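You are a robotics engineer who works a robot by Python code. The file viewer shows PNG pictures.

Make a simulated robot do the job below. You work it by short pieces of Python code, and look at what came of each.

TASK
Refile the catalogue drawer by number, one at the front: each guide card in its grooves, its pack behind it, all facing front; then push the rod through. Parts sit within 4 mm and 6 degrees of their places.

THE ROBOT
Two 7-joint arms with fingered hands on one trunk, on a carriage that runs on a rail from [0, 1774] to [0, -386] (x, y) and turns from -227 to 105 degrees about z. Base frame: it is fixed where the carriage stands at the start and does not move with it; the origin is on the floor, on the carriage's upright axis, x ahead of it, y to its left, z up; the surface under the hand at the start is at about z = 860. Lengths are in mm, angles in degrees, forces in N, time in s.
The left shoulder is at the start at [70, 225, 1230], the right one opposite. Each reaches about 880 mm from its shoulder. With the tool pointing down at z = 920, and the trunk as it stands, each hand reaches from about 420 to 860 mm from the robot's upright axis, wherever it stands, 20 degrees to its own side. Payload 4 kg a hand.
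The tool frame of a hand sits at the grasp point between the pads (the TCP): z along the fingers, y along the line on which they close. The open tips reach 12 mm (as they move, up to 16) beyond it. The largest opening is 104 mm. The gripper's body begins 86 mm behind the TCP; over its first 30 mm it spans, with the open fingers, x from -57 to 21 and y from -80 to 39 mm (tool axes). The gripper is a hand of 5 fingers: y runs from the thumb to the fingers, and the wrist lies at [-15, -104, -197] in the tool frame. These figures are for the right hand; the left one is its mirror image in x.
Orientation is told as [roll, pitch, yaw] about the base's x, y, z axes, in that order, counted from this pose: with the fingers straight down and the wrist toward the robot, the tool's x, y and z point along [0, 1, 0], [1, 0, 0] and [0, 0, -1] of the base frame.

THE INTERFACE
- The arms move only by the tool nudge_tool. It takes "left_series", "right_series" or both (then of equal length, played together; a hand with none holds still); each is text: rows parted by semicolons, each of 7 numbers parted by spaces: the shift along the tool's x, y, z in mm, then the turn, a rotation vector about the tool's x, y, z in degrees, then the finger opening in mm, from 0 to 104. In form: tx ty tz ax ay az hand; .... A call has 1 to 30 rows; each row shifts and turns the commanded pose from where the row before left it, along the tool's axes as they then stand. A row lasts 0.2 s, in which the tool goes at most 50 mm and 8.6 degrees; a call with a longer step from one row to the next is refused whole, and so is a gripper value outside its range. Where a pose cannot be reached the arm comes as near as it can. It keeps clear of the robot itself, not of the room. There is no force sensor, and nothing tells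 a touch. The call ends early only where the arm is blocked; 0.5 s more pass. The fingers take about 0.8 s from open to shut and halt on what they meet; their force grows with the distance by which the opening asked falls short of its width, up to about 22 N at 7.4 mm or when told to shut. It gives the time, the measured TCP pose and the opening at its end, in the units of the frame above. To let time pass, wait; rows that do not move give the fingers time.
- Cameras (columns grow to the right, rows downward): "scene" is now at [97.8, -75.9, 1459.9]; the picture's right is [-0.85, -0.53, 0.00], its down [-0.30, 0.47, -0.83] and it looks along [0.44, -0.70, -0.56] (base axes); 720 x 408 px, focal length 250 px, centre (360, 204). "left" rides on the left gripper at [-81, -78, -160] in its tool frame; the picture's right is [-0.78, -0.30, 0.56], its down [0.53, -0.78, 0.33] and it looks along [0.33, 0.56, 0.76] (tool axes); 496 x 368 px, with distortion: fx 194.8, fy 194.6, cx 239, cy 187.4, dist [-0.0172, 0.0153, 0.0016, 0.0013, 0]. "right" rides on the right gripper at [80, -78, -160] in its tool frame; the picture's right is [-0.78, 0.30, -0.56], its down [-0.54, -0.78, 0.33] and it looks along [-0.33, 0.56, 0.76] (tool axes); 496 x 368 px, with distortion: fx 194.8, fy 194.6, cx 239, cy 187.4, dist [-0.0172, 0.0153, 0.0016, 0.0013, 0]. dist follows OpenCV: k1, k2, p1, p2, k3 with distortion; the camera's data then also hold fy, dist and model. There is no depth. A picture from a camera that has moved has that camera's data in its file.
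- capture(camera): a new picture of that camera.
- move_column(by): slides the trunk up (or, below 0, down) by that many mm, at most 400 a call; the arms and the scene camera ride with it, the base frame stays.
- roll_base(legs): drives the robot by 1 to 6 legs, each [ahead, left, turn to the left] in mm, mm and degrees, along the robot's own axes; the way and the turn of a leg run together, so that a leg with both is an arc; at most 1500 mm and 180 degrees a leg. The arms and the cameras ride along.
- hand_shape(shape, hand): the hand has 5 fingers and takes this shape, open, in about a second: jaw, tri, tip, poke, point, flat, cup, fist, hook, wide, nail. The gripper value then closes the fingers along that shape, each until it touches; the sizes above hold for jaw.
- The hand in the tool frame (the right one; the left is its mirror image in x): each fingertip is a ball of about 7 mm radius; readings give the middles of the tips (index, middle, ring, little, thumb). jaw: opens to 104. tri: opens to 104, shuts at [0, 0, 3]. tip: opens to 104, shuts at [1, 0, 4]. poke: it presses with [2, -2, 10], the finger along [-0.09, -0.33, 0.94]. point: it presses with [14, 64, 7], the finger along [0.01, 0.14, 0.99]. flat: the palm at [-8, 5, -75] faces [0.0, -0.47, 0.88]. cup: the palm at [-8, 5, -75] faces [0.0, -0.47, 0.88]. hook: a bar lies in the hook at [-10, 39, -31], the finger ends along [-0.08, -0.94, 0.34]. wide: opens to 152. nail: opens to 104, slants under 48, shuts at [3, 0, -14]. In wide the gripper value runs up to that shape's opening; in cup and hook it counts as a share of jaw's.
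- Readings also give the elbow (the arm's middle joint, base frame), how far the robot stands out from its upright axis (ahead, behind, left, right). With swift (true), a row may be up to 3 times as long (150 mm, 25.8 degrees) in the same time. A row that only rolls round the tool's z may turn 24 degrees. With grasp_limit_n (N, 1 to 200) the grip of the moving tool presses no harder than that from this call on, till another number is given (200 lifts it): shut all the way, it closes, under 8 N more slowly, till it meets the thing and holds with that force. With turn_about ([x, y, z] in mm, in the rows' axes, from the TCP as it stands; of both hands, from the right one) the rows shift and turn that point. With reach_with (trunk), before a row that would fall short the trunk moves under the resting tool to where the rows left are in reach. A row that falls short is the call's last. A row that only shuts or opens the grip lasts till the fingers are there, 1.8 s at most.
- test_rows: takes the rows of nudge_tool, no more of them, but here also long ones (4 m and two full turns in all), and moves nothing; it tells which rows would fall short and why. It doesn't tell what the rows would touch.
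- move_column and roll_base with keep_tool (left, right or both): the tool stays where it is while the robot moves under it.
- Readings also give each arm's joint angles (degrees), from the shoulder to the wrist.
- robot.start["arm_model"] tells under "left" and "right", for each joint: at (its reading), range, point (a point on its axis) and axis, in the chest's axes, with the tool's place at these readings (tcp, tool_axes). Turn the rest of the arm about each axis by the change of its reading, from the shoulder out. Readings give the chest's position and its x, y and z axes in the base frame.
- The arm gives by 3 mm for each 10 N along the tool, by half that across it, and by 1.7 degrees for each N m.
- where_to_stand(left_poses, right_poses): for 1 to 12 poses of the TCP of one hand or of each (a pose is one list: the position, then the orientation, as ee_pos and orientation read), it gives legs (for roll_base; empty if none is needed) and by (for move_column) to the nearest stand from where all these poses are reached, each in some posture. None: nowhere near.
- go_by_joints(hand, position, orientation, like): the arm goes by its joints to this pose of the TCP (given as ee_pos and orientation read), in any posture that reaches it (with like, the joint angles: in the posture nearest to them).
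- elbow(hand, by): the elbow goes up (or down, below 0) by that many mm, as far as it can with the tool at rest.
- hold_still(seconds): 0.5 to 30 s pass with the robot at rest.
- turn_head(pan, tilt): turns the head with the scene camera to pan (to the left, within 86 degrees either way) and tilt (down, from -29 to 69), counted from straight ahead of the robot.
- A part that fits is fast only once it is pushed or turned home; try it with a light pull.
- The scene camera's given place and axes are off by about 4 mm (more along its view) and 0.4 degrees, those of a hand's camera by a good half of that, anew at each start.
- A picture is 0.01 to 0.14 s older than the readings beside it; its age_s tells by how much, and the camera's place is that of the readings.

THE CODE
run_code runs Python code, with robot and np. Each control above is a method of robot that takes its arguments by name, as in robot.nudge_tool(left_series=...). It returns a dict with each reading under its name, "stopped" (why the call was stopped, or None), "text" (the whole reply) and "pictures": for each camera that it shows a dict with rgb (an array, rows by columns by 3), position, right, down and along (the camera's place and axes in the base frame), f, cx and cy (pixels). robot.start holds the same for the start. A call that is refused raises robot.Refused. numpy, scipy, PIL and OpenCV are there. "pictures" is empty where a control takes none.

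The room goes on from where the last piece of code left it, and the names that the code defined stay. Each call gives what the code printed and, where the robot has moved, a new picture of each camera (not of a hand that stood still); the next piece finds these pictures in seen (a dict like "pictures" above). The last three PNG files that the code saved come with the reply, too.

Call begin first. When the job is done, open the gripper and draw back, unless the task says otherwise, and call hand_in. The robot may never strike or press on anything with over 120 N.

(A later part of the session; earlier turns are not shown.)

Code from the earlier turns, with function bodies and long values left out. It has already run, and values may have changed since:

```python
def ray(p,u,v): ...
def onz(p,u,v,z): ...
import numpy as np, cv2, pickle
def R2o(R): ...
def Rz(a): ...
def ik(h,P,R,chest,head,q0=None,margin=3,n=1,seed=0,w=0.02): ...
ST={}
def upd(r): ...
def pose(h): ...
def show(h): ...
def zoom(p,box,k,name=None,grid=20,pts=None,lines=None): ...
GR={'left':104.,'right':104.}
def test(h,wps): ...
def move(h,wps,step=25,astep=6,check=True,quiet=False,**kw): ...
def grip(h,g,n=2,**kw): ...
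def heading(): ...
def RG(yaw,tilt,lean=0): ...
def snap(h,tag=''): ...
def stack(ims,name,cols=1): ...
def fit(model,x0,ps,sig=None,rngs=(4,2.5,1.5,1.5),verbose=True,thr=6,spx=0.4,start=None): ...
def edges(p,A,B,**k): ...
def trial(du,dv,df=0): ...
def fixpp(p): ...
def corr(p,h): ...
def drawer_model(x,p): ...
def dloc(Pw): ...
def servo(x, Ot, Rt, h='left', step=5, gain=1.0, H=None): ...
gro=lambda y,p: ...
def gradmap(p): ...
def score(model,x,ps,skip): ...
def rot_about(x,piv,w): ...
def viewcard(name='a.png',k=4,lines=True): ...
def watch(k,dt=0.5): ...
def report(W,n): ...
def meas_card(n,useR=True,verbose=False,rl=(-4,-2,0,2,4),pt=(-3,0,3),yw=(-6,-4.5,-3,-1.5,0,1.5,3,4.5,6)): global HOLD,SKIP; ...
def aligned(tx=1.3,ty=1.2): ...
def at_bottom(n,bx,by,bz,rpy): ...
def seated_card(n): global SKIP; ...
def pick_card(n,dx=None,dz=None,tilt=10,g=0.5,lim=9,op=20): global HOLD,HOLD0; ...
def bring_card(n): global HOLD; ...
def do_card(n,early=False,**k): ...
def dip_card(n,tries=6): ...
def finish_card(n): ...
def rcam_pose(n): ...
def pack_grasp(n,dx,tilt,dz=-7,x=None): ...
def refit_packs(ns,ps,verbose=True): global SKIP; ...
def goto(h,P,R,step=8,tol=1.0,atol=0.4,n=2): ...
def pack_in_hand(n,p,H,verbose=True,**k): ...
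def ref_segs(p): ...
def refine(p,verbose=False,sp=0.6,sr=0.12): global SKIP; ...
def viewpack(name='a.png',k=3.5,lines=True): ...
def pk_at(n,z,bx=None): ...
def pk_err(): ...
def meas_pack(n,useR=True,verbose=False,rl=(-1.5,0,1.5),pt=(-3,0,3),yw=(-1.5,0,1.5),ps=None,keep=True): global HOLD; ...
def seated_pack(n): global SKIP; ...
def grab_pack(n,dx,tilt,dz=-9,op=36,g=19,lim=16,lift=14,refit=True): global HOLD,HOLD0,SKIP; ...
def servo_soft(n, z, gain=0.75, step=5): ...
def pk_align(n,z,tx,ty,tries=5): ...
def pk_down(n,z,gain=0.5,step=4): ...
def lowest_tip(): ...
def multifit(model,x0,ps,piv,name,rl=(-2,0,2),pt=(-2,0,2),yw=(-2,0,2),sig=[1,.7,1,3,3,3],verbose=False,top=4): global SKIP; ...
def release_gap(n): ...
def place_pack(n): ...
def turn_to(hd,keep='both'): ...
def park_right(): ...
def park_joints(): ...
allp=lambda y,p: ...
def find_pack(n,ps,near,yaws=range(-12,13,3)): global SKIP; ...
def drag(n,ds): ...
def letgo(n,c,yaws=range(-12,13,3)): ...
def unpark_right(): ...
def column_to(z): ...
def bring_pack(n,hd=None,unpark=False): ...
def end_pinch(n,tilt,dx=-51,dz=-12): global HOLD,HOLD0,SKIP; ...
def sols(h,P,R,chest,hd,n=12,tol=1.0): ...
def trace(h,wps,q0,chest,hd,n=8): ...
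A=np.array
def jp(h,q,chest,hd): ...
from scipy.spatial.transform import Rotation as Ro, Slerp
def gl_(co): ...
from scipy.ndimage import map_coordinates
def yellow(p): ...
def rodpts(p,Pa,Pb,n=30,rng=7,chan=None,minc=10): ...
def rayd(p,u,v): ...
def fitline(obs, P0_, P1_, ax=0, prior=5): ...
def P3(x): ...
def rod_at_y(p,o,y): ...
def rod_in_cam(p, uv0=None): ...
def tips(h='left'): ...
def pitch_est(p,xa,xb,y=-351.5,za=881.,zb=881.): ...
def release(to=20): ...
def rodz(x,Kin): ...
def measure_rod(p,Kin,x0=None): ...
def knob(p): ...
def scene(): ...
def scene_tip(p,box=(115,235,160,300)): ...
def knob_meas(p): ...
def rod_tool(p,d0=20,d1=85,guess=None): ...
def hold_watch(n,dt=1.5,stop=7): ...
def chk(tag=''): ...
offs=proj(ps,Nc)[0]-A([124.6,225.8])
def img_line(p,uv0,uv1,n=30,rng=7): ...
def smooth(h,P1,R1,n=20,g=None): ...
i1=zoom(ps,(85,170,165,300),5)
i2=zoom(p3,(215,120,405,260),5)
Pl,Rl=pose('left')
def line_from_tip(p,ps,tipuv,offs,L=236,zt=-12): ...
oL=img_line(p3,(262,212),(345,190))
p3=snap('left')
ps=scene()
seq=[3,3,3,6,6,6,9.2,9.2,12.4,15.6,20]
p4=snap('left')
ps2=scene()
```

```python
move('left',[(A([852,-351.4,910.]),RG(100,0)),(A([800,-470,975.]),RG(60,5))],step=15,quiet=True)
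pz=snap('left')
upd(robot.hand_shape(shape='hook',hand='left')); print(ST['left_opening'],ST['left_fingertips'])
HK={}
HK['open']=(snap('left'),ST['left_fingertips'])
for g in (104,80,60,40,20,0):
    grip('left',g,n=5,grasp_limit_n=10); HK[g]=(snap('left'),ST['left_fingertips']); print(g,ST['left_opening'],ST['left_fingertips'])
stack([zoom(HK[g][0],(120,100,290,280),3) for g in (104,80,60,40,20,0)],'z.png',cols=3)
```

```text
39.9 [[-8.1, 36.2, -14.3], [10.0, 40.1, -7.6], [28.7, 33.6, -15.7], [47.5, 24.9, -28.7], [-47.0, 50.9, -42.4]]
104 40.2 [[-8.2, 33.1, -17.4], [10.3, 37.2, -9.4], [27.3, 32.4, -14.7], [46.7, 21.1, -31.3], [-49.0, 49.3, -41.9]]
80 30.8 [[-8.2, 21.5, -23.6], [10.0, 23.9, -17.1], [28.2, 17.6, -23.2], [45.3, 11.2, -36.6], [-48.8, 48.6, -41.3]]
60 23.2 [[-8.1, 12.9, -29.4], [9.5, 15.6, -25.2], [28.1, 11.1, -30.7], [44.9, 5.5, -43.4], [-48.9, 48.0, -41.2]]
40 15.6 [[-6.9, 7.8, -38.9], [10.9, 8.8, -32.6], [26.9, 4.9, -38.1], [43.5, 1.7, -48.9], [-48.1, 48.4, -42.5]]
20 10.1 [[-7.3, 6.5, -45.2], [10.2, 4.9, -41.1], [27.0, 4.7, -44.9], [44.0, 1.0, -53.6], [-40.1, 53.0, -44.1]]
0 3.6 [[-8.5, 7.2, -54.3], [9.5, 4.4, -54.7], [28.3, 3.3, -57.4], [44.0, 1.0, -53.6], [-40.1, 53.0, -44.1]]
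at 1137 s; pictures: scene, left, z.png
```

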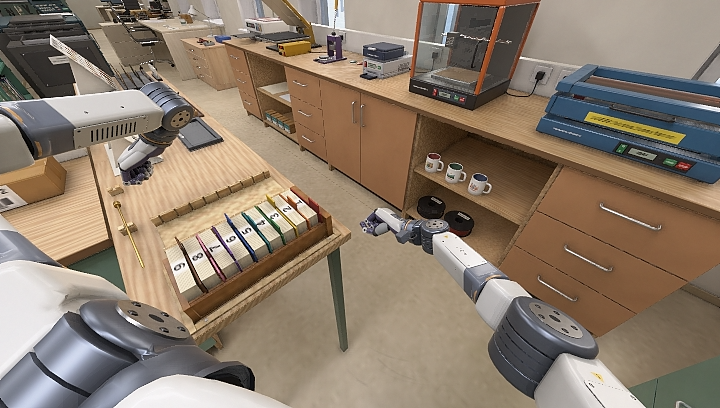

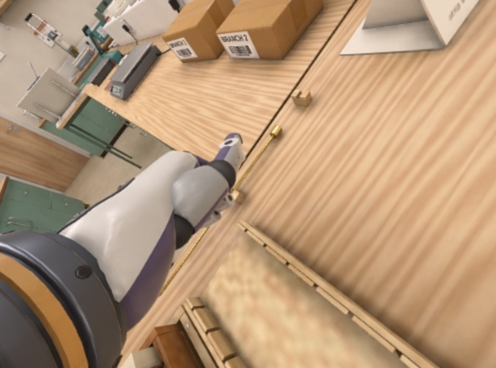

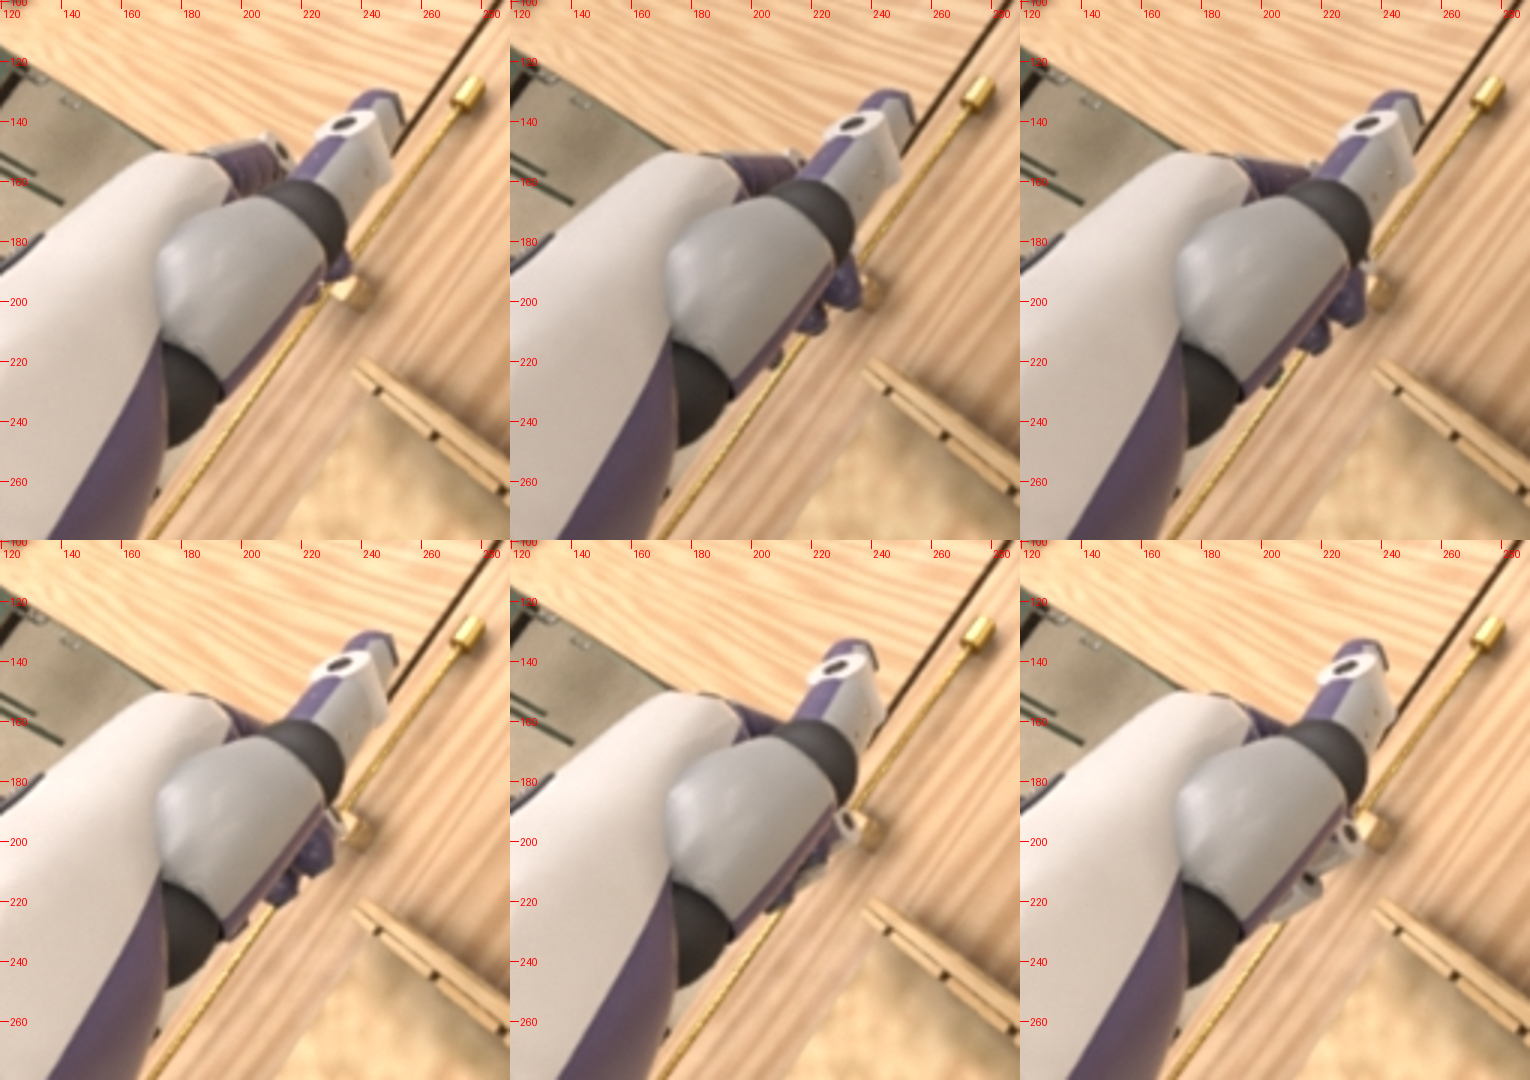

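```python
grip('left',104,n=4)
upd(robot.hand_shape(shape='tri',hand='left')); grip('left',22,n=5,grasp_limit_n=5)
move('left',[(A([845,-380,935.]),RG(85,-2)),(A([856,-351,905.]),RG(92,-4))],step=15)
p1=snap('left')
zoom(p1,(215,120,405,260),5,'z.png')
```

```text
left pos [854.8, -350.1, 906.3] ori [4.0, 0.0, 92.1] open 22.3 q [22.0, 83.9, -17.8, 43.6, 51.7, -109.9, 114.2] elb [569.3, -317.2, 1115.3] chest [-0.5, -383.5, 1143.9] t 1145.3 stop None
at 1145 s; pictures: scene, left, z.png
```

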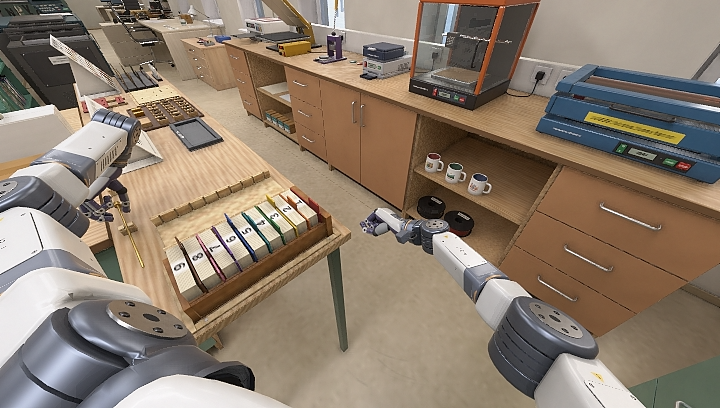

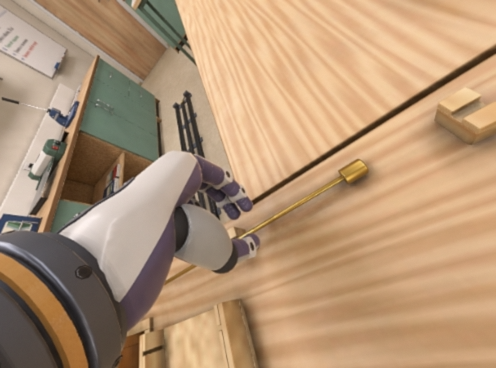

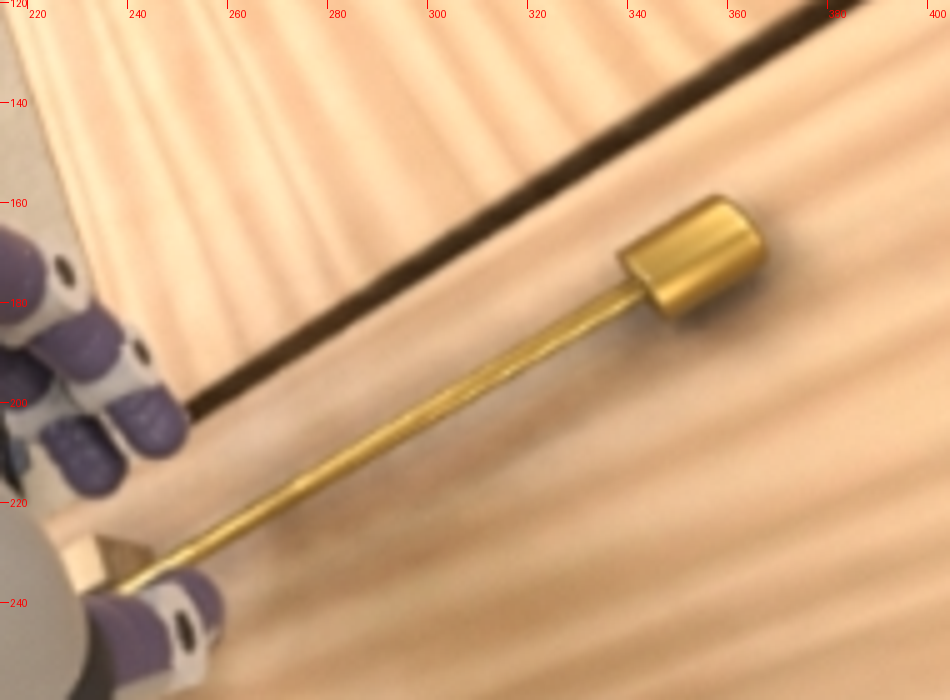

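```python
Kin=onz(p1,343.2,177.0,868.2); ky=measure_rod(p1,Kin,x0=870); print(np.round(Kin,1),np.degrees(ky[0]),np.polyval(ky,[821,855,958]))
xg=Kin[0]-98.5; yaw_=np.degrees(ky[0]); Rq=RG(90+yaw_,-5); Pg=A([xg,np.polyval(ky,xg)+0.4,rodz(xg,Kin)-3.0]); print(Pg)
move('left',[(Pg+A([0,0,10]),Rq)],step=10,quiet=True); goto('left',Pg,Rq,step=4,tol=0.7,atol=0.3); show('left')
def left_line(p):
    # finds the rod toward the knob without a guess: best line through the pinch region
    Y=yellow(p); best=None; us=np.arange(262,325,3.)
    for v0 in np.arange(205,228,1.):
        for k in np.arange(-1.0,0.1,0.01):
            sc=map_coordinates(Y,[v0+k*(us-250),us],order=1).mean()
            if best is None or sc>best[0]: best=(sc,v0,k)
    _,v0,k=best
    o=img_line(p,(262,v0+k*12),(322,v0+k*72),rng=6); kk=np.polyfit(o[:,0],o[:,1],1)
    return o,np.round([np.polyval(kk,250),np.degrees(np.arctan(kk[0]))],2)
def chk(tag=''):
    p=snap('left'); o,m=left_line(p); print(tag,m,np.round(A(tips()).ravel(),1)); return p
grip('left',9,n=2); p1=chk('open')
grip('left',0,n=6,grasp_limit_n=5); p2=chk('shut')
upd(robot.hold_still(seconds=2)); chk('hold')
Pl,Rl=pose('left'); smooth('left',Pl+A([0,0,6]),Rl,n=5); chk('up')
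upd(robot.hold_still(seconds=2)); p3=chk('hold')
ps=scene()
stack([zoom(p2,(215,120,405,260),4),zoom(p3,(215,120,405,260),4),zoom(ps,(85,170,165,300),4)],'z.png',cols=3)
```

```text
[ 955.3 -344.1  868.2] 3.5983621542875555 [-352.06 -349.92 -343.45]
[ 856.83 -349.41  874.24]
left pos [858.0, -348.2, 873.3] ori [5.0, 0.0, 93.7] open 22.3 q [28.3, 78.7, -19.0, 37.0, 44.8, -108.6, 112.2] elb [567.8, -335.6, 1089.5] chest [-0.3, -383.5, 1143.9] t 1148.2 stop None
open [215.59 -31.43] [-7.6  9.9  2.9  9.   9.   2.3  0.  -6.9  1.2]
shut [216.26 -30.44] [-8.9  2.7  4.3  7.9  3.8  3.1  0.5 -5.7  2.9]
hold [216.13 -31.02] [-8.9  4.2  4.1  7.9  3.8  3.1  0.5 -5.7  2.9]
up [214.54 -31.93] [-8.9  4.2  4.1  7.9  3.8  3.1  0.3 -5.7  1.6]
hold [214.61 -31.47] [-8.9  4.2  4.1  7.9  3.8  3.1  0.3 -5.7  1.6]
at 1157 s; pictures: scene, left
```

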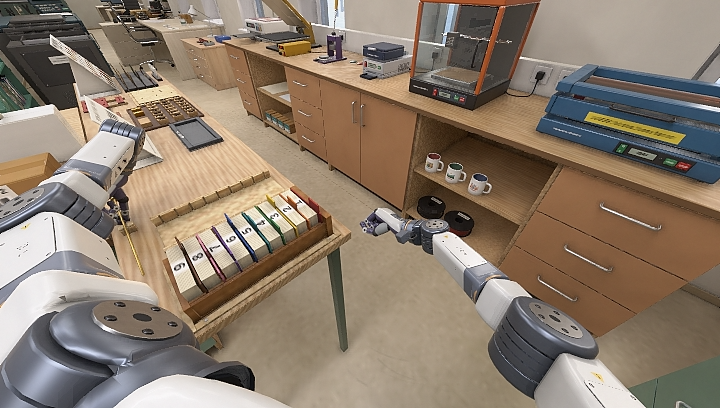

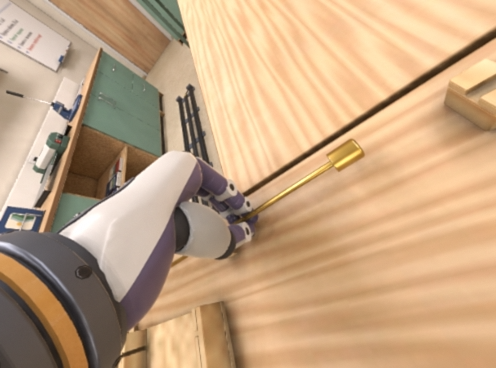

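```python
smooth('left',A([856,-352,892.]),RG(93,-3),n=8); chk('up')
smooth('left',A([850,-365,895.]),RG(84,-1),n=8); chk('yaw')
smooth('left',A([856,-352,895.]),RG(92,0),n=8); chk('back')
for i in range(4):
    upd(robot.hold_still(seconds=2.5)); p3=chk('hold')
ps=scene()
stack([zoom(p3,(215,110,405,260),5),zoom(ps,(85,170,165,300),5)],'z.png',cols=2).save('z.png') if False else None
i1=zoom(p3,(215,110,405,260),5); i2=zoom(ps,(85,170,165,300),5); stack([i1,i2],'z4.png',cols=2)
```

```text
up [214.12 -30.4 ] [-8.9  4.2  4.1  7.9  3.8  3.1  0.3 -5.7  1.6]
yaw [213.86 -29.71] [-9.2  2.2  4.4  7.9  3.8  3.1  0.3 -5.7  1.6]
back [213.69 -29.63] [-9.2  2.2  4.4  7.9  3.8  3.1  0.3 -5.7  1.6]
hold [213.65 -29.74] [-9.2  2.2  4.4  7.9  3.8  3.1  0.3 -5.7  1.6]
hold [213.65 -29.78] [-9.2  2.2  4.4  7.9  3.8  3.1  0.3 -5.7  1.6]
hold [213.65 -29.78] [-9.2  2.2  4.4  7.9  3.8  3.1  0.3 -5.7  1.6]
hold [213.64 -29.79] [-9.2  2.2  4.4  7.9  3.8  3.1  0.3 -5.7  1.6]
at 1173 s; pictures: scene, left, z4.png
```

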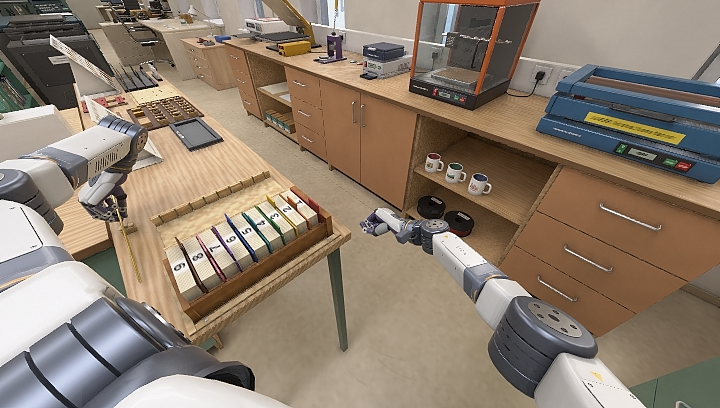

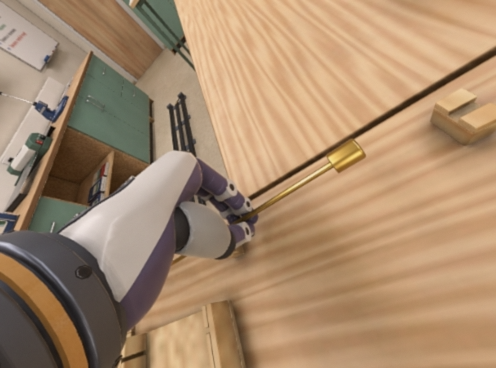

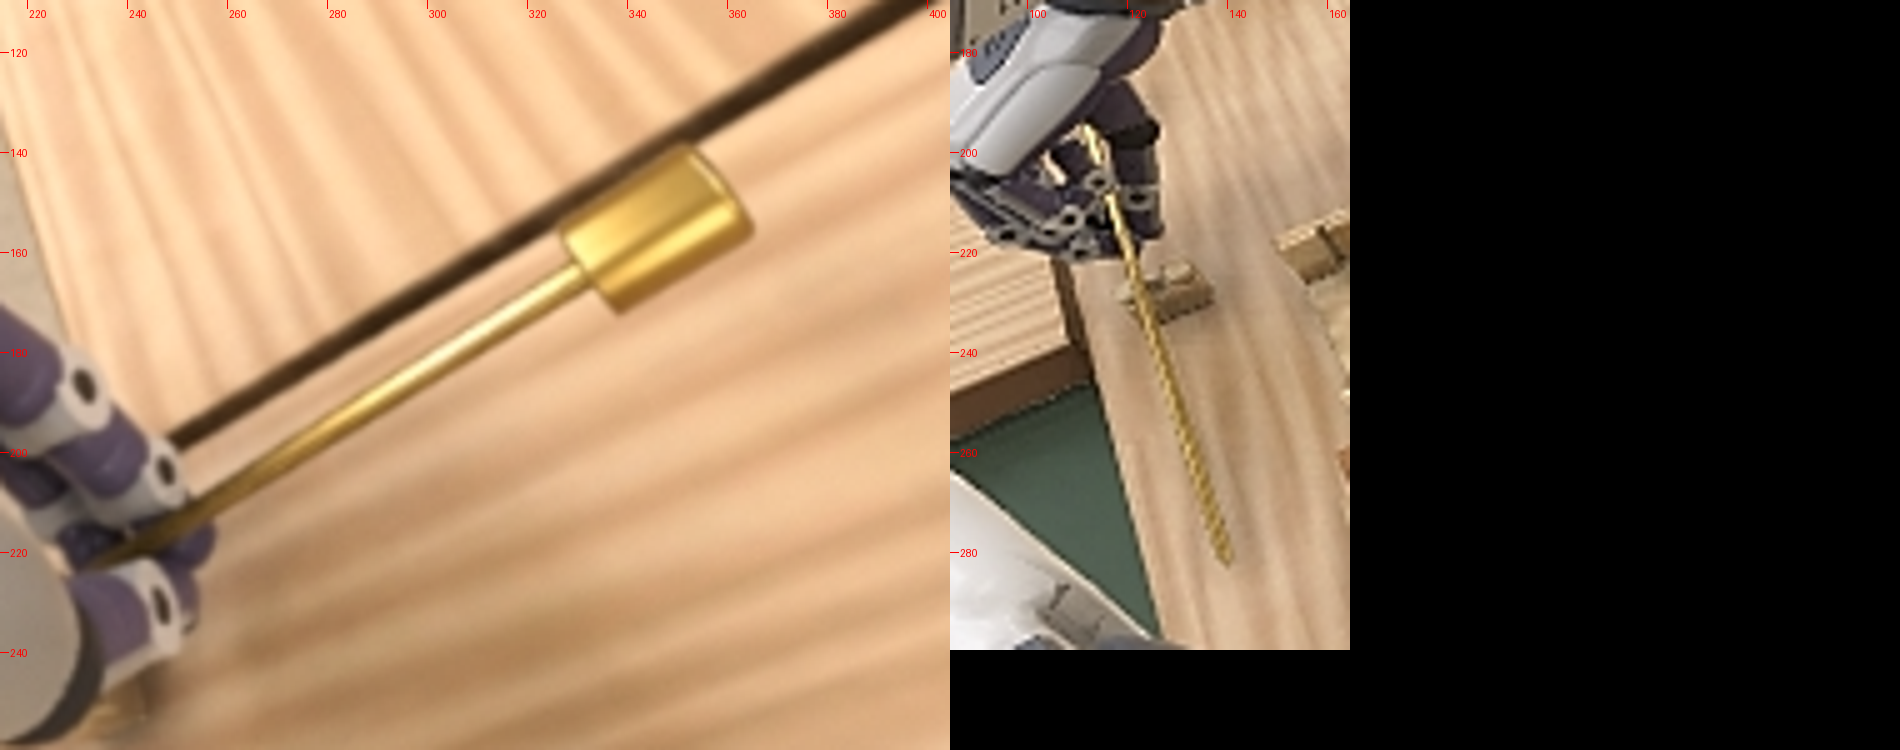

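```python
print(line_from_tip(p3,ps,(140.4,283),offs,L=240,zt=-11))
smooth('left',A([856,-352,915.]),RG(92,-2),n=4); chk('up')
smooth('left',A([835,-385,920.]),RG(75,-2),n=6); chk('yaw')
smooth('left',A([856,-352,915.]),RG(92,-2),n=6); chk('back')
smooth('left',A([856,-352,935.]),RG(92,-2),n=3); chk('up')
smooth('left',A([856,-352,910.]),RG(92,-2),n=3); p3=chk('down')
ps=scene(); print(scene_tip(ps)); show('left')
i1=zoom(p3,(215,110,405,260),5); i2=zoom(ps,(85,170,165,300),5); stack([i1,i2],'z5.png',cols=2)
```

```text
(array([ 855.42, -351.58,  905.5 ]), [(array([ 620., -341.,  862.]), np.float64(2.6), np.float64(-10.3)), (array([ 821., -286.,  677.]), np.float64(62.2), np.float64(-72.0))])
up [213.79 -29.48] [-9.2  2.2  4.4  7.9  3.8  3.1  0.3 -5.7  1.6]
yaw [213.47 -30.16] [-9.2  2.2  4.4  7.9  3.8  3.1  0.3 -5.7  1.6]
back [212.92 -30.06] [-9.2  2.2  4.4  7.9  3.8  3.1  0.3 -5.7  1.6]
up [213.04 -29.6 ] [-9.2  2.2  4.4  7.9  3.8  3.1  0.3 -5.7  1.6]
down [212.77 -30.54] [-9.2  2.2  4.4  7.9  3.8  3.1  0.3 -5.7  1.6]
[134.3, 274.0]
left pos [857.0, -353.1, 909.9] ori [1.6, 0.0, 91.6] open 0.0 q [-25.9, 95.4, 5.2, 47.2, 77.6, -99.5, 121.5] elb [569.6, -314.5, 1163.9] chest [-0.1, -383.0, 1144.7] t 1179.7 stop None
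at 1180 s; pictures: scene, left, z5.png
```

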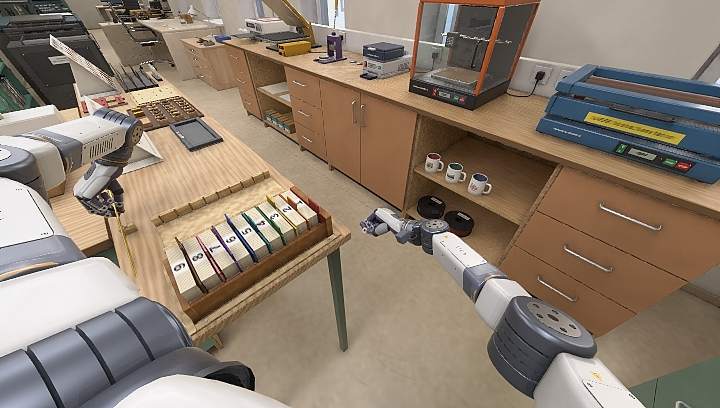

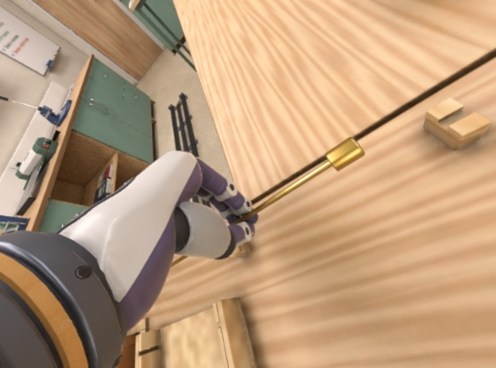

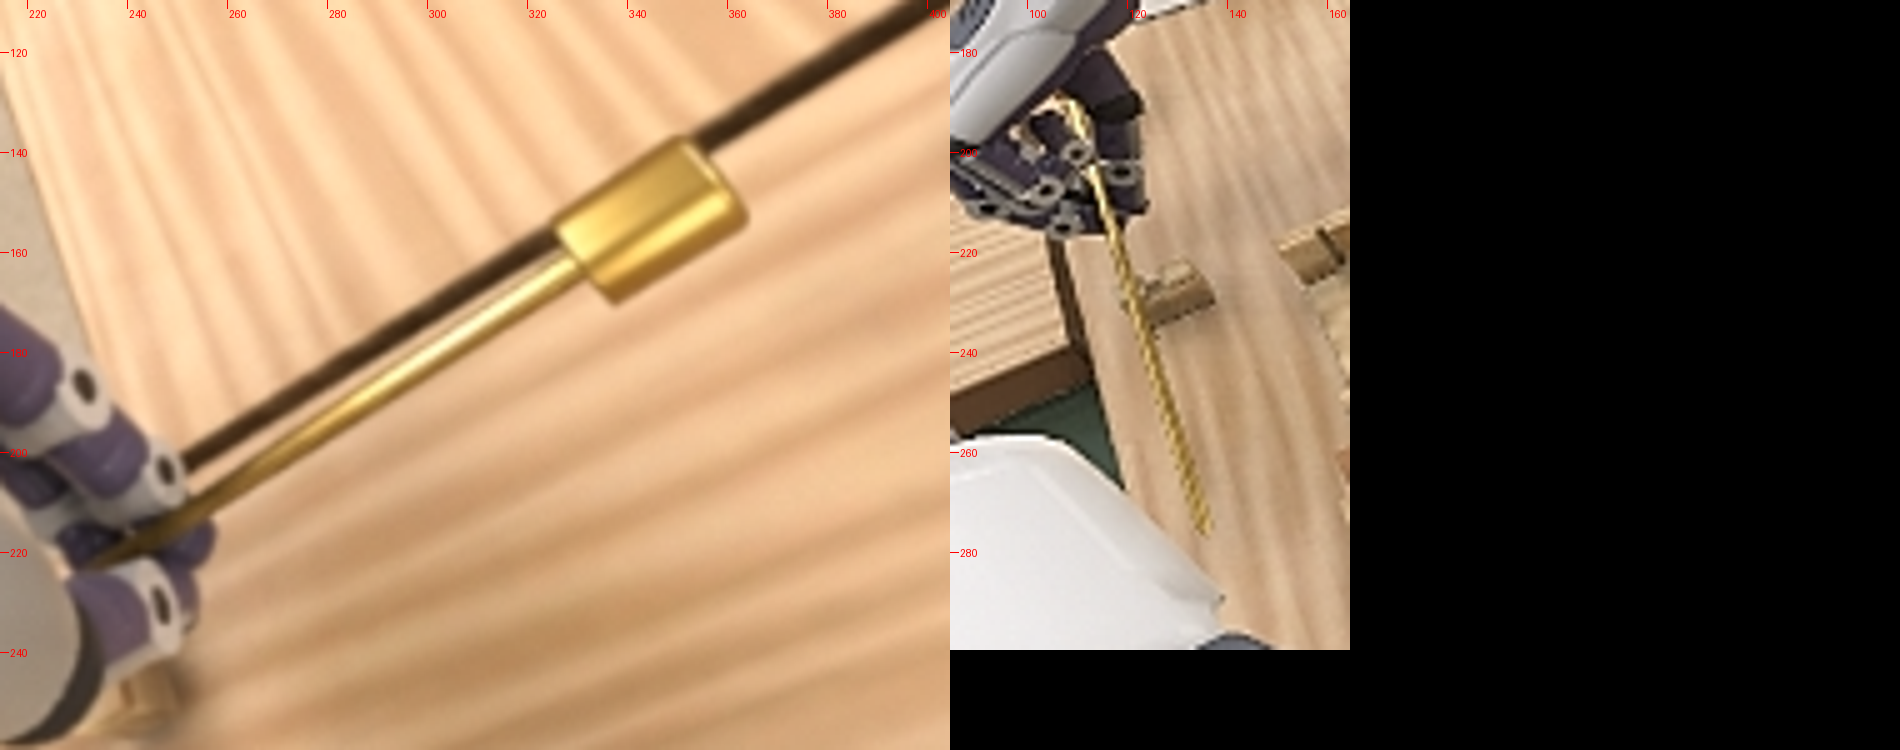

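```python
Pp,sol=line_from_tip(p3,ps,(135.6,276.5),offs,L=240,zt=-11); print(sol[0])
Pl,Rl=pose('left'); dT=Rl.T@((sol[0][0]-Pp)/240); dT/=np.linalg.norm(dT); aT=A([0,0.5,-11.]); print(np.round(dT,3))
def tool_for_rod(tip,dirv,aT,dT,L=240,lean=0):
    # tool pose that puts the rod's tip at `tip`, pointing along dirv, tool z as near to straight down as it gets
    dirv=A(dirv,float); dirv/=np.linalg.norm(dirv)
    def fr(d,z):
        y=np.cross(z,d); y/=np.linalg.norm(y); return np.column_stack([d,y,np.cross(d,y)])
    R_=Ro.from_rotvec(np.radians(lean)*dirv).as_matrix()@fr(dirv,A([0,0,-1.]))@fr(dT,A([0,0,1.])).T
    return A(tip,float)-R_@(aT+L*dT),R_
for lean in (0,-10,10):
  P_,R_=tool_for_rod([525.7,-745,877.7],[0,1,0],aT,dT,lean=lean); print(np.round(P_,1),np.round(R2o(R_),1),'wrist',np.round(P_+R_@A([15,-104,-197])))
  for hd_,cz in ((-73,1144),(-73,1100),(-78,1120),(-82,1120)):
    c,q=ik('left',P_,R_,A([0,-384,cz]),hd_,q0=A([85,32,-90,50,50,-88,112.]))[0]; print('  ',hd_,cz,round(c,2),np.round(q),np.round(jp('left',q,[0,-384,cz],hd_)[3]))
```

```text
(array([ 620., -343.,  886.]), np.float64(2.2), np.float64(-8.5))
[0.98 0.07 0.17]
[ 525.2 -983.1  866.9] [ 9.9 -0.7  3.9] wrist [  420. -1009.  1062.]
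   -73 1144 0.03 [ 83.  10. -92.  21.  52. -91.  87.] [ 370. -695. 1103.]
   -73 1100 0.02 [ 87.  12. -91.  26.  53. -96.  87.] [ 383. -692. 1082.]
   -78 1120 0.01 [ 86.  24. -92.  40.  54. -98.  93.] [ 420. -690. 1094.]
   -82 1120 0.0 [  86.   33.  -92.   48.   55. -100.   97.] [ 440. -691. 1096.]
[ 527.1 -983.1  866.9] [  9.2 -10.7   3.9] wrist [  390. -1009.  1041.]
   -73 1144 0.02 [ 82.  10. -97.  27.  47. -93.  95.] [ 371. -694. 1097.]
   -73 1100 0.01 [ 86.  12. -96.  32.  48. -98.  94.] [ 384. -691. 1077.]
   -78 1120 0.0 [  85.   23.  -97.   43.   49. -100.   99.] [ 414. -694. 1091.]
   -82 1120 0.0 [  85.   31.  -97.   51.   49. -102.  102.] [ 433. -696. 1094.]
[ 523.3 -983.1  867.1] [10.6  9.3  3.9] wrist [  454. -1009.  1078.]
   -73 1144 2.73 [ 84.   6. -85.   7.  56. -88.  76.] [ 348. -705. 1110.]
   -73 1100 0.44 [ 88.   6. -85.   9.  56. -92.  75.] [ 352. -705. 1088.]
   -78 1120 0.01 [ 85.  24. -87.  33.  59. -96.  86.] [ 419. -691. 1096.]
   -82 1120 0.0 [ 85.  33. -88.  43.  60. -98.  90.] [ 442. -690. 1096.]
at 1180 s; pictures: none, as the robot has not moved
```

```python
upd(robot.move_column(by=110)); show('left'); chk('col')
upd(robot.roll_base(legs=[[0,0,-5]])); show('left'); print(heading()); p3=chk('turn'); show('right')
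Pi_,Ri_=tool_for_rod([525.7,-760,877.7],[0,1,0],aT,dT)
Pl,Rl=pose('left')
Rh=Rz(3.9)@RG(0,0); Rh=Ro.from_rotvec(np.radians(-3)*A([1,0,0.])).as_matrix()@Ri_   # a little less tilt than level
Phov=Pi_+A([0,5,134.+12]); print(np.round(Phov),np.round(R2o(Rh),1))
sl=Slerp([0,1],Ro.from_matrix([Rl,Rh]))
def arc(t):
    c=A([0,-384.]); a0=np.arctan2(*(Pl[:2]-c)[::-1]); a1=np.arctan2(*(Phov[:2]-c)[::-1]); r0=np.linalg.norm(Pl[:2]-c); r1=np.linalg.norm(Phov[:2]-c)
    a=a0+(a1-a0)*t; r_=r0+(r1-r0)*t-45*np.sin(np.pi*t)
    return (A([c[0]+r_*np.cos(a),c[1]+r_*np.sin(a),Pl[2]+(Phov[2]-Pl[2])*t]),sl(t).as_matrix())
wa=[arc(t) for t in np.linspace(0,1,11)[1:]]
print(test('left',wa)[:500])
for P_,R_ in wa: print(np.round(P_),'tip',np.round(P_+R_@(aT+240*dT)))
```

```text
left pos [855.9, -353.6, 1018.6] ori [1.9, 0.1, 91.6] open 0.0 q [-26.2, 94.8, 7.2, 47.3, 75.9, -100.3, 121.3] elb [567.9, -318.7, 1272.2] chest [0.4, -383.9, 1254.3] t 1181.5 stop None
col [212.94 -30.49] [-9.2  2.2  4.4  7.9  3.8  3.1  0.3 -5.7  1.6]
left pos [856.3, -428.3, 1020.7] ori [1.7, 0.1, 86.6] open 0.0 q [-26.1, 94.8, 7.2, 47.3, 75.9, -100.3, 121.2] elb [572.2, -365.4, 1271.3] chest [-1.3, -383.8, 1254.4] t 1182.9 stop None
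-77.94845964422709
turn [213.14 -29.6 ] [-9.2  2.2  4.4  7.9  3.8  3.1  0.3 -5.7  1.6]
right pos [403.6, -891.6, 889.8] ori [34.8, -25.6, -25.8] open 0.0 q [61.8, -17.9, -87.9, 21.5, -25.5, 35.9, 114.4] elb [-27.7, -748.8, 1104.5] chest [-1.3, -383.8, 1254.4] t 1182.9 stop None
[ 525. -993. 1013.] [ 6.9 -0.5  3.9]
left hand would fall short: row 8, 9, 10 (row 8: joint 1, 2 at its end (1 is at the shoulder); short by 22.0 mm and 3.0 degrees; another posture of the arm reaches the last pose; with reach_with the robot looks for a place from which the rows are in reach)
left fingertips at the last pose, as now bent (base frame): [[529.0, -1001.0, 1008.0], [529.0, -984.0, 1011.0], [519.0, -976.0, 1079.0], [517.0, -965.0, 1086.0], [521.0, -993.0, 1011.0]]
[ 831. -495. 1020.] tip [ 602. -430.  998.]
[ 802. -558. 1019.] tip [ 585. -461. 1000.]
[ 771. -617. 1018.] tip [ 570. -490. 1001.]
[ 738. -674. 1018.] tip [ 558. -520. 1002.]
[ 706. -730. 1017.] tip [ 549. -551. 1004.]
[ 673. -784. 1016.] tip [ 543. -584. 1006.]
[ 639. -838. 1015.] tip [ 540. -621. 1007.]
[ 604. -891. 1014.] tip [ 537. -662. 1009.]
[ 567. -943. 1014.] tip [ 533. -707. 1010.]
[ 525. -993. 1013.] tip [ 526. -755. 1011.]
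at 1183 s; pictures: scene, right, left
```

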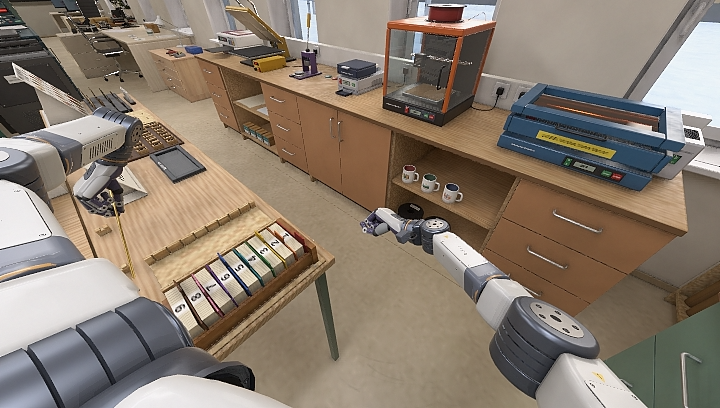

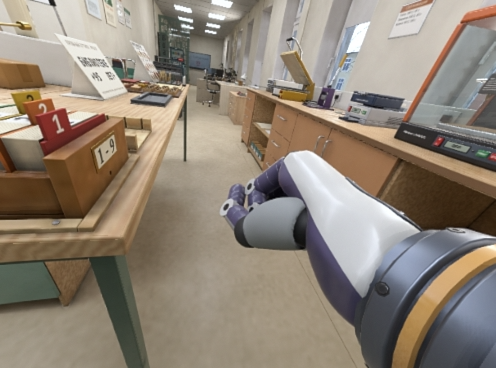

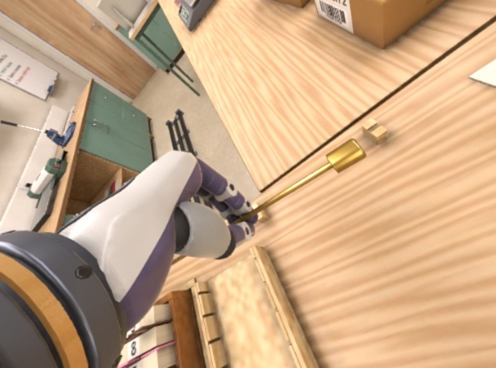

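```python
r=robot.elbow(hand='left',by=-50); upd(r); show('left'); chk('elbow')
Pl,Rl=pose('left'); sl=Slerp([0,1],Ro.from_matrix([Rl,Rh]))
wa=[arc(t) for t in np.linspace(0,1,11)[1:]]
print(test('left',wa)[:400])
```

```text
left pos [855.9, -427.6, 1020.8] ori [1.7, 0.1, 86.6] open 0.0 q [-34.0, 92.7, 20.3, 47.3, 70.6, -102.6, 120.5] elb [570.7, -362.9, 1260.3] chest [0.6, -383.8, 1253.3] t 1184.5 stop None
elbow [212.83 -30.61] [-9.2  2.2  4.4  7.9  3.8  3.1  0.3 -5.7  1.6]
left hand would fall short: row 8, 9, 10 (row 8: joint 1, 2 at its end (1 is at the shoulder); short by 22.0 mm and 3.0 degrees; another posture of the arm reaches the last pose; with reach_with the robot looks for a place from which the rows are in reach)
left fingertips at the last pose, as now bent (base frame): [[530.0, -1002.0, 1008.0], [529.0, -985.0, 1011.0], [519.0, -977.0, 1079.0], [518.0
at 1184 s; pictures: scene
```

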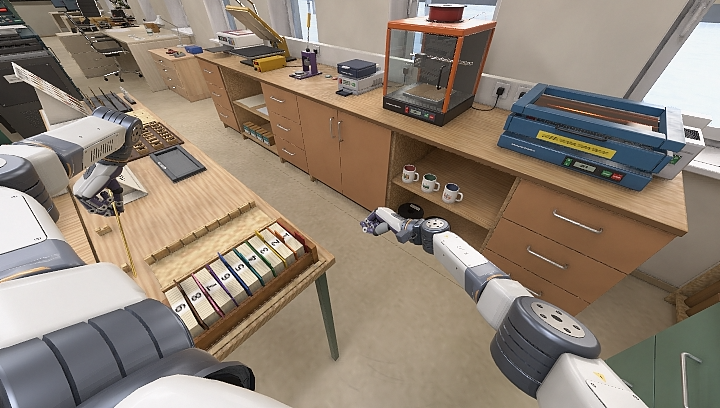

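```python
Pl,Rl=pose('left')
def arc2(Pa,Ra,Pb,Rb,dip,n=10):
    c=A([0,-384.]); a0=np.arctan2(*(Pa[:2]-c)[::-1]); a1=np.arctan2(*(Pb[:2]-c)[::-1]); r0=np.linalg.norm(Pa[:2]-c); r1=np.linalg.norm(Pb[:2]-c)
    s_=Slerp([0,1],Ro.from_matrix([Ra,Rb])); out=[]
    for t in np.linspace(0,1,n+1)[1:]:
        a=a0+(a1-a0)*t; r_=r0+(r1-r0)*t-dip*np.sin(np.pi*t)
        out.append((A([c[0]+r_*np.cos(a),c[1]+r_*np.sin(a),Pa[2]+(Pb[2]-Pa[2])*t]),s_(t).as_matrix()))
    return out
def line_w(Pa,Pb,R_,n): return [(Pa+(Pb-Pa)*t,R_) for t in np.linspace(0,1,n+1)[1:]]
cands={}
Pe=A([885,-415,1020.]); Pb_=A([780,-400,1020.])
cands['out']=line_w(Pl,Pe,Rl,3)+arc2(Pe,Rl,Phov,Rh,0)
cands['in-out']=line_w(Pl,Pb_,Rl,4)+line_w(Pb_,Pe,Rl,6)+arc2(Pe,Rl,Phov,Rh,0)
Pe2=A([880,-385,1020.])
cands['side-out']=line_w(Pl,A([845,-395,1020.]),Rl,2)+line_w(A([845,-395,1020.]),Pe2,Rl,3)+arc2(Pe2,Rl,Phov,Rh,0)
cands['in-out-dip']=line_w(Pl,Pb_,Rl,4)+line_w(Pb_,Pe,Rl,6)+arc2(Pe,Rl,Phov,Rh,30)
for k_,w_ in cands.items(): print(k_,'|',test('left',w_).split('\n')[0][:200])
```

```text
out | left hand would fall short: row 9, 10, 11, 12, 13 (row 9: joint 1, 2 at its end (1 is at the shoulder); short by 12.0 mm and 1.0 degrees; another posture of the arm reaches the last pose; with reach_w
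in-out | every row is in reach
side-out | left hand would fall short: row 12, 13, 14, 15 (row 12: joint 1, 2 at its end (1 is at the shoulder); short by 36.0 mm and 4.0 degrees; another posture of the arm reaches the last pose; with reach_wit
in-out-dip | every row is in reach
at 1184 s; pictures: scene
```

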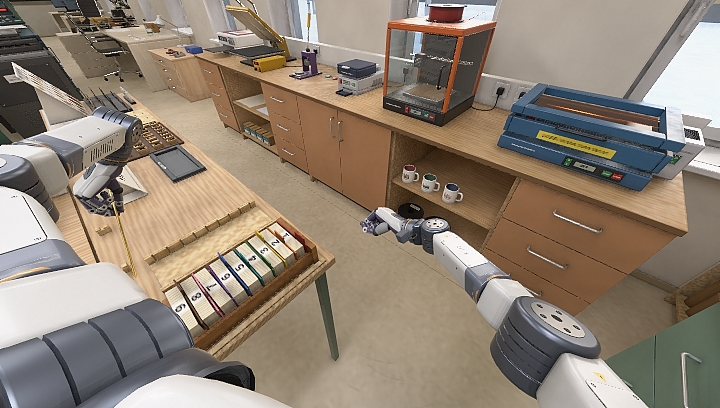

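```python
smooth('left',Pb_,Rl,n=12); show('left'); chk('in')
smooth('left',Pe,Rl,n=16); show('left'); p3=chk('out')
Pl,Rl=pose('left')
print(test('left',arc2(Pl,Rl,Phov,Rh,20)).split('\n')[0][:200])
```

```text
left pos [781.2, -400.7, 1019.0] ori [1.7, 0.1, 86.6] open 0.0 q [8.7, 113.4, -52.5, 77.1, 100.3, -84.7, 136.1] elb [539.8, -334.6, 1373.3] chest [0.5, -383.6, 1253.2] t 1187.9 stop None
in [212.85 -30.8 ] [-9.2  2.2  4.4  7.9  3.8  3.1  0.3 -5.7  1.6]
left pos [883.1, -414.6, 1019.1] ori [1.8, 0.1, 86.7] open 0.0 q [-54.9, 102.9, 13.0, 32.1, 97.1, -90.8, 112.6] elb [569.7, -409.9, 1282.5] chest [0.6, -383.8, 1253.6] t 1191.3 stop None
out [212.67 -31.26] [-9.2  2.2  4.4  7.9  3.8  3.1  0.3 -5.7  1.6]
left hand would fall short: row 8, 9, 10 (row 8: joint 1, 2 at its end (1 is at the shoulder); short by 66.0 mm and 8.0 degrees; another posture of the arm reaches the last pose; with reach_with the r
at 1191 s; pictures: scene, left
```

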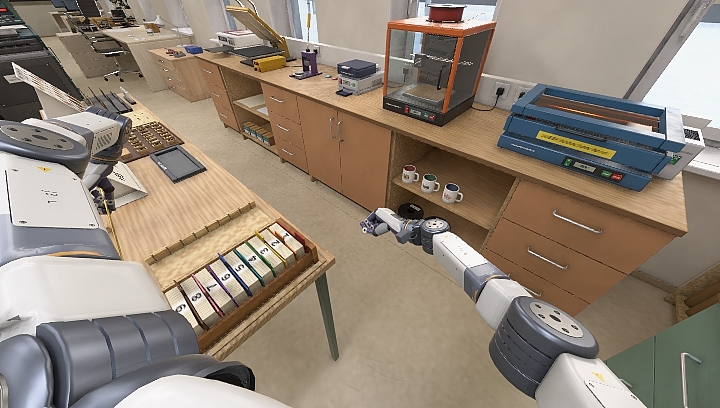

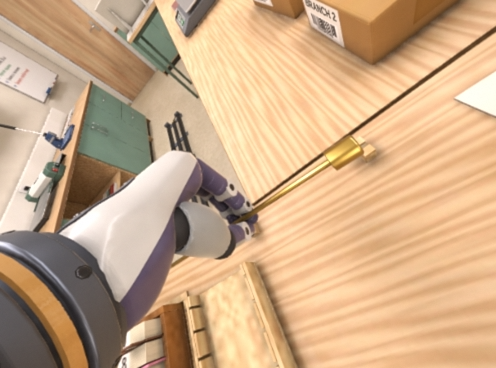

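```python
smooth('left',A([785,-410,1020.]),Rl,n=14); show('left'); chk('in')
upd(robot.elbow(hand='left',by=-85)); show('left'); chk('elbow')
Pl,Rl=pose('left')
for dip in (0,20,45): print(dip,test('left',arc2(Pl,Rl,Phov,Rh,dip)).split('\n')[0][:160])
```

```text
left pos [785.6, -408.7, 1021.5] ori [1.6, 0.1, 86.7] open 0.0 q [10.1, 111.2, -50.3, 75.1, 97.7, -87.9, 136.0] elb [548.7, -332.1, 1362.2] chest [0.5, -383.6, 1253.3] t 1194.4 stop None
in [212.44 -31.75] [-9.2  2.2  4.4  7.9  3.8  3.1  0.3 -5.7  1.6]
left pos [785.6, -408.8, 1021.4] ori [1.9, 0.2, 86.6] open 0.0 q [66.2, 103.0, -79.9, 75.1, 74.1, -106.6, 134.5] elb [554.7, -283.5, 1276.6] chest [-0.6, -384.5, 1253.2] t 1196.6 stop None
elbow [212.28 -31.76] [-9.2  2.2  4.4  7.9  3.8  3.1  0.3 -5.7  1.6]
0 every row is in reach
20 every row is in reach
45 every row is in reach
at 1197 s; pictures: scene, left
```

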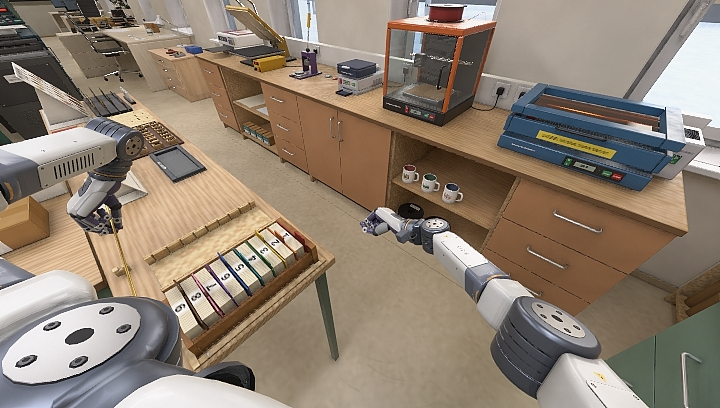

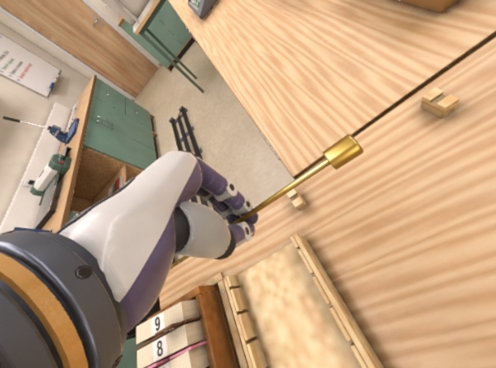

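```python
ps=scene(); Y=yellow(ps); 
Pstart,Rstart=pose('left')
Phov2=Phov+A([0,0,12.])
def arcp(t,Pa=Pstart,Ra=Rstart,Pb=Phov2,Rb=Rh,dip=10):
    c=A([0,-384.]); a0=np.arctan2(*(Pa[:2]-c)[::-1]); a1=np.arctan2(*(Pb[:2]-c)[::-1]); r0=np.linalg.norm(Pa[:2]-c); r1=np.linalg.norm(Pb[:2]-c)
    a=a0+(a1-a0)*t; r_=r0+(r1-r0)*t-dip*np.sin(np.pi*t)
    return (A([c[0]+r_*np.cos(a),c[1]+r_*np.sin(a),Pa[2]+(Pb[2]-Pa[2])*t+12*np.sin(np.pi*min(1,t*2.5)/2)*(1-t)]),Slerp([0,1],Ro.from_matrix([Ra,Rb]))(t).as_matrix())
def run_arc(t0,t1,n=26):
    return move('left',[arcp(t0+(t1-t0)*(1-np.cos(np.pi*(i+1)/n))/2) for i in range(n)],step=50,astep=8)
run_arc(0,0.45); p3=chk('arc'); ps=scene(); pr=snap('right')
Pl,Rl=pose('left'); Tp=Pl+Rl@(aT+240*dT); print(np.round(Tp))
i1=zoom(ps,(120,130,340,330),4,pts=[Tp]); i2=zoom(pr,(0,0,220,130),4,pts=[Tp]); stack([i1,i2],'z6.png',cols=2)
```

```text
left pos [723.5, -692.3, 1028.5] ori [3.8, -1.0, 49.3] open 0.0 q [74.5, 70.8, -73.2, 72.3, 54.5, -115.4, 119.7] elb [569.5, -462.3, 1222.0] chest [-0.4, -383.1, 1254.9] t 1202.1 stop None
arc [212.62 -32.81] [-9.2  2.2  4.4  7.9  3.8  3.1  0.3 -5.7  1.6]
[ 555. -525. 1014.]
at 1202 s; pictures: scene, left, z6.png
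```

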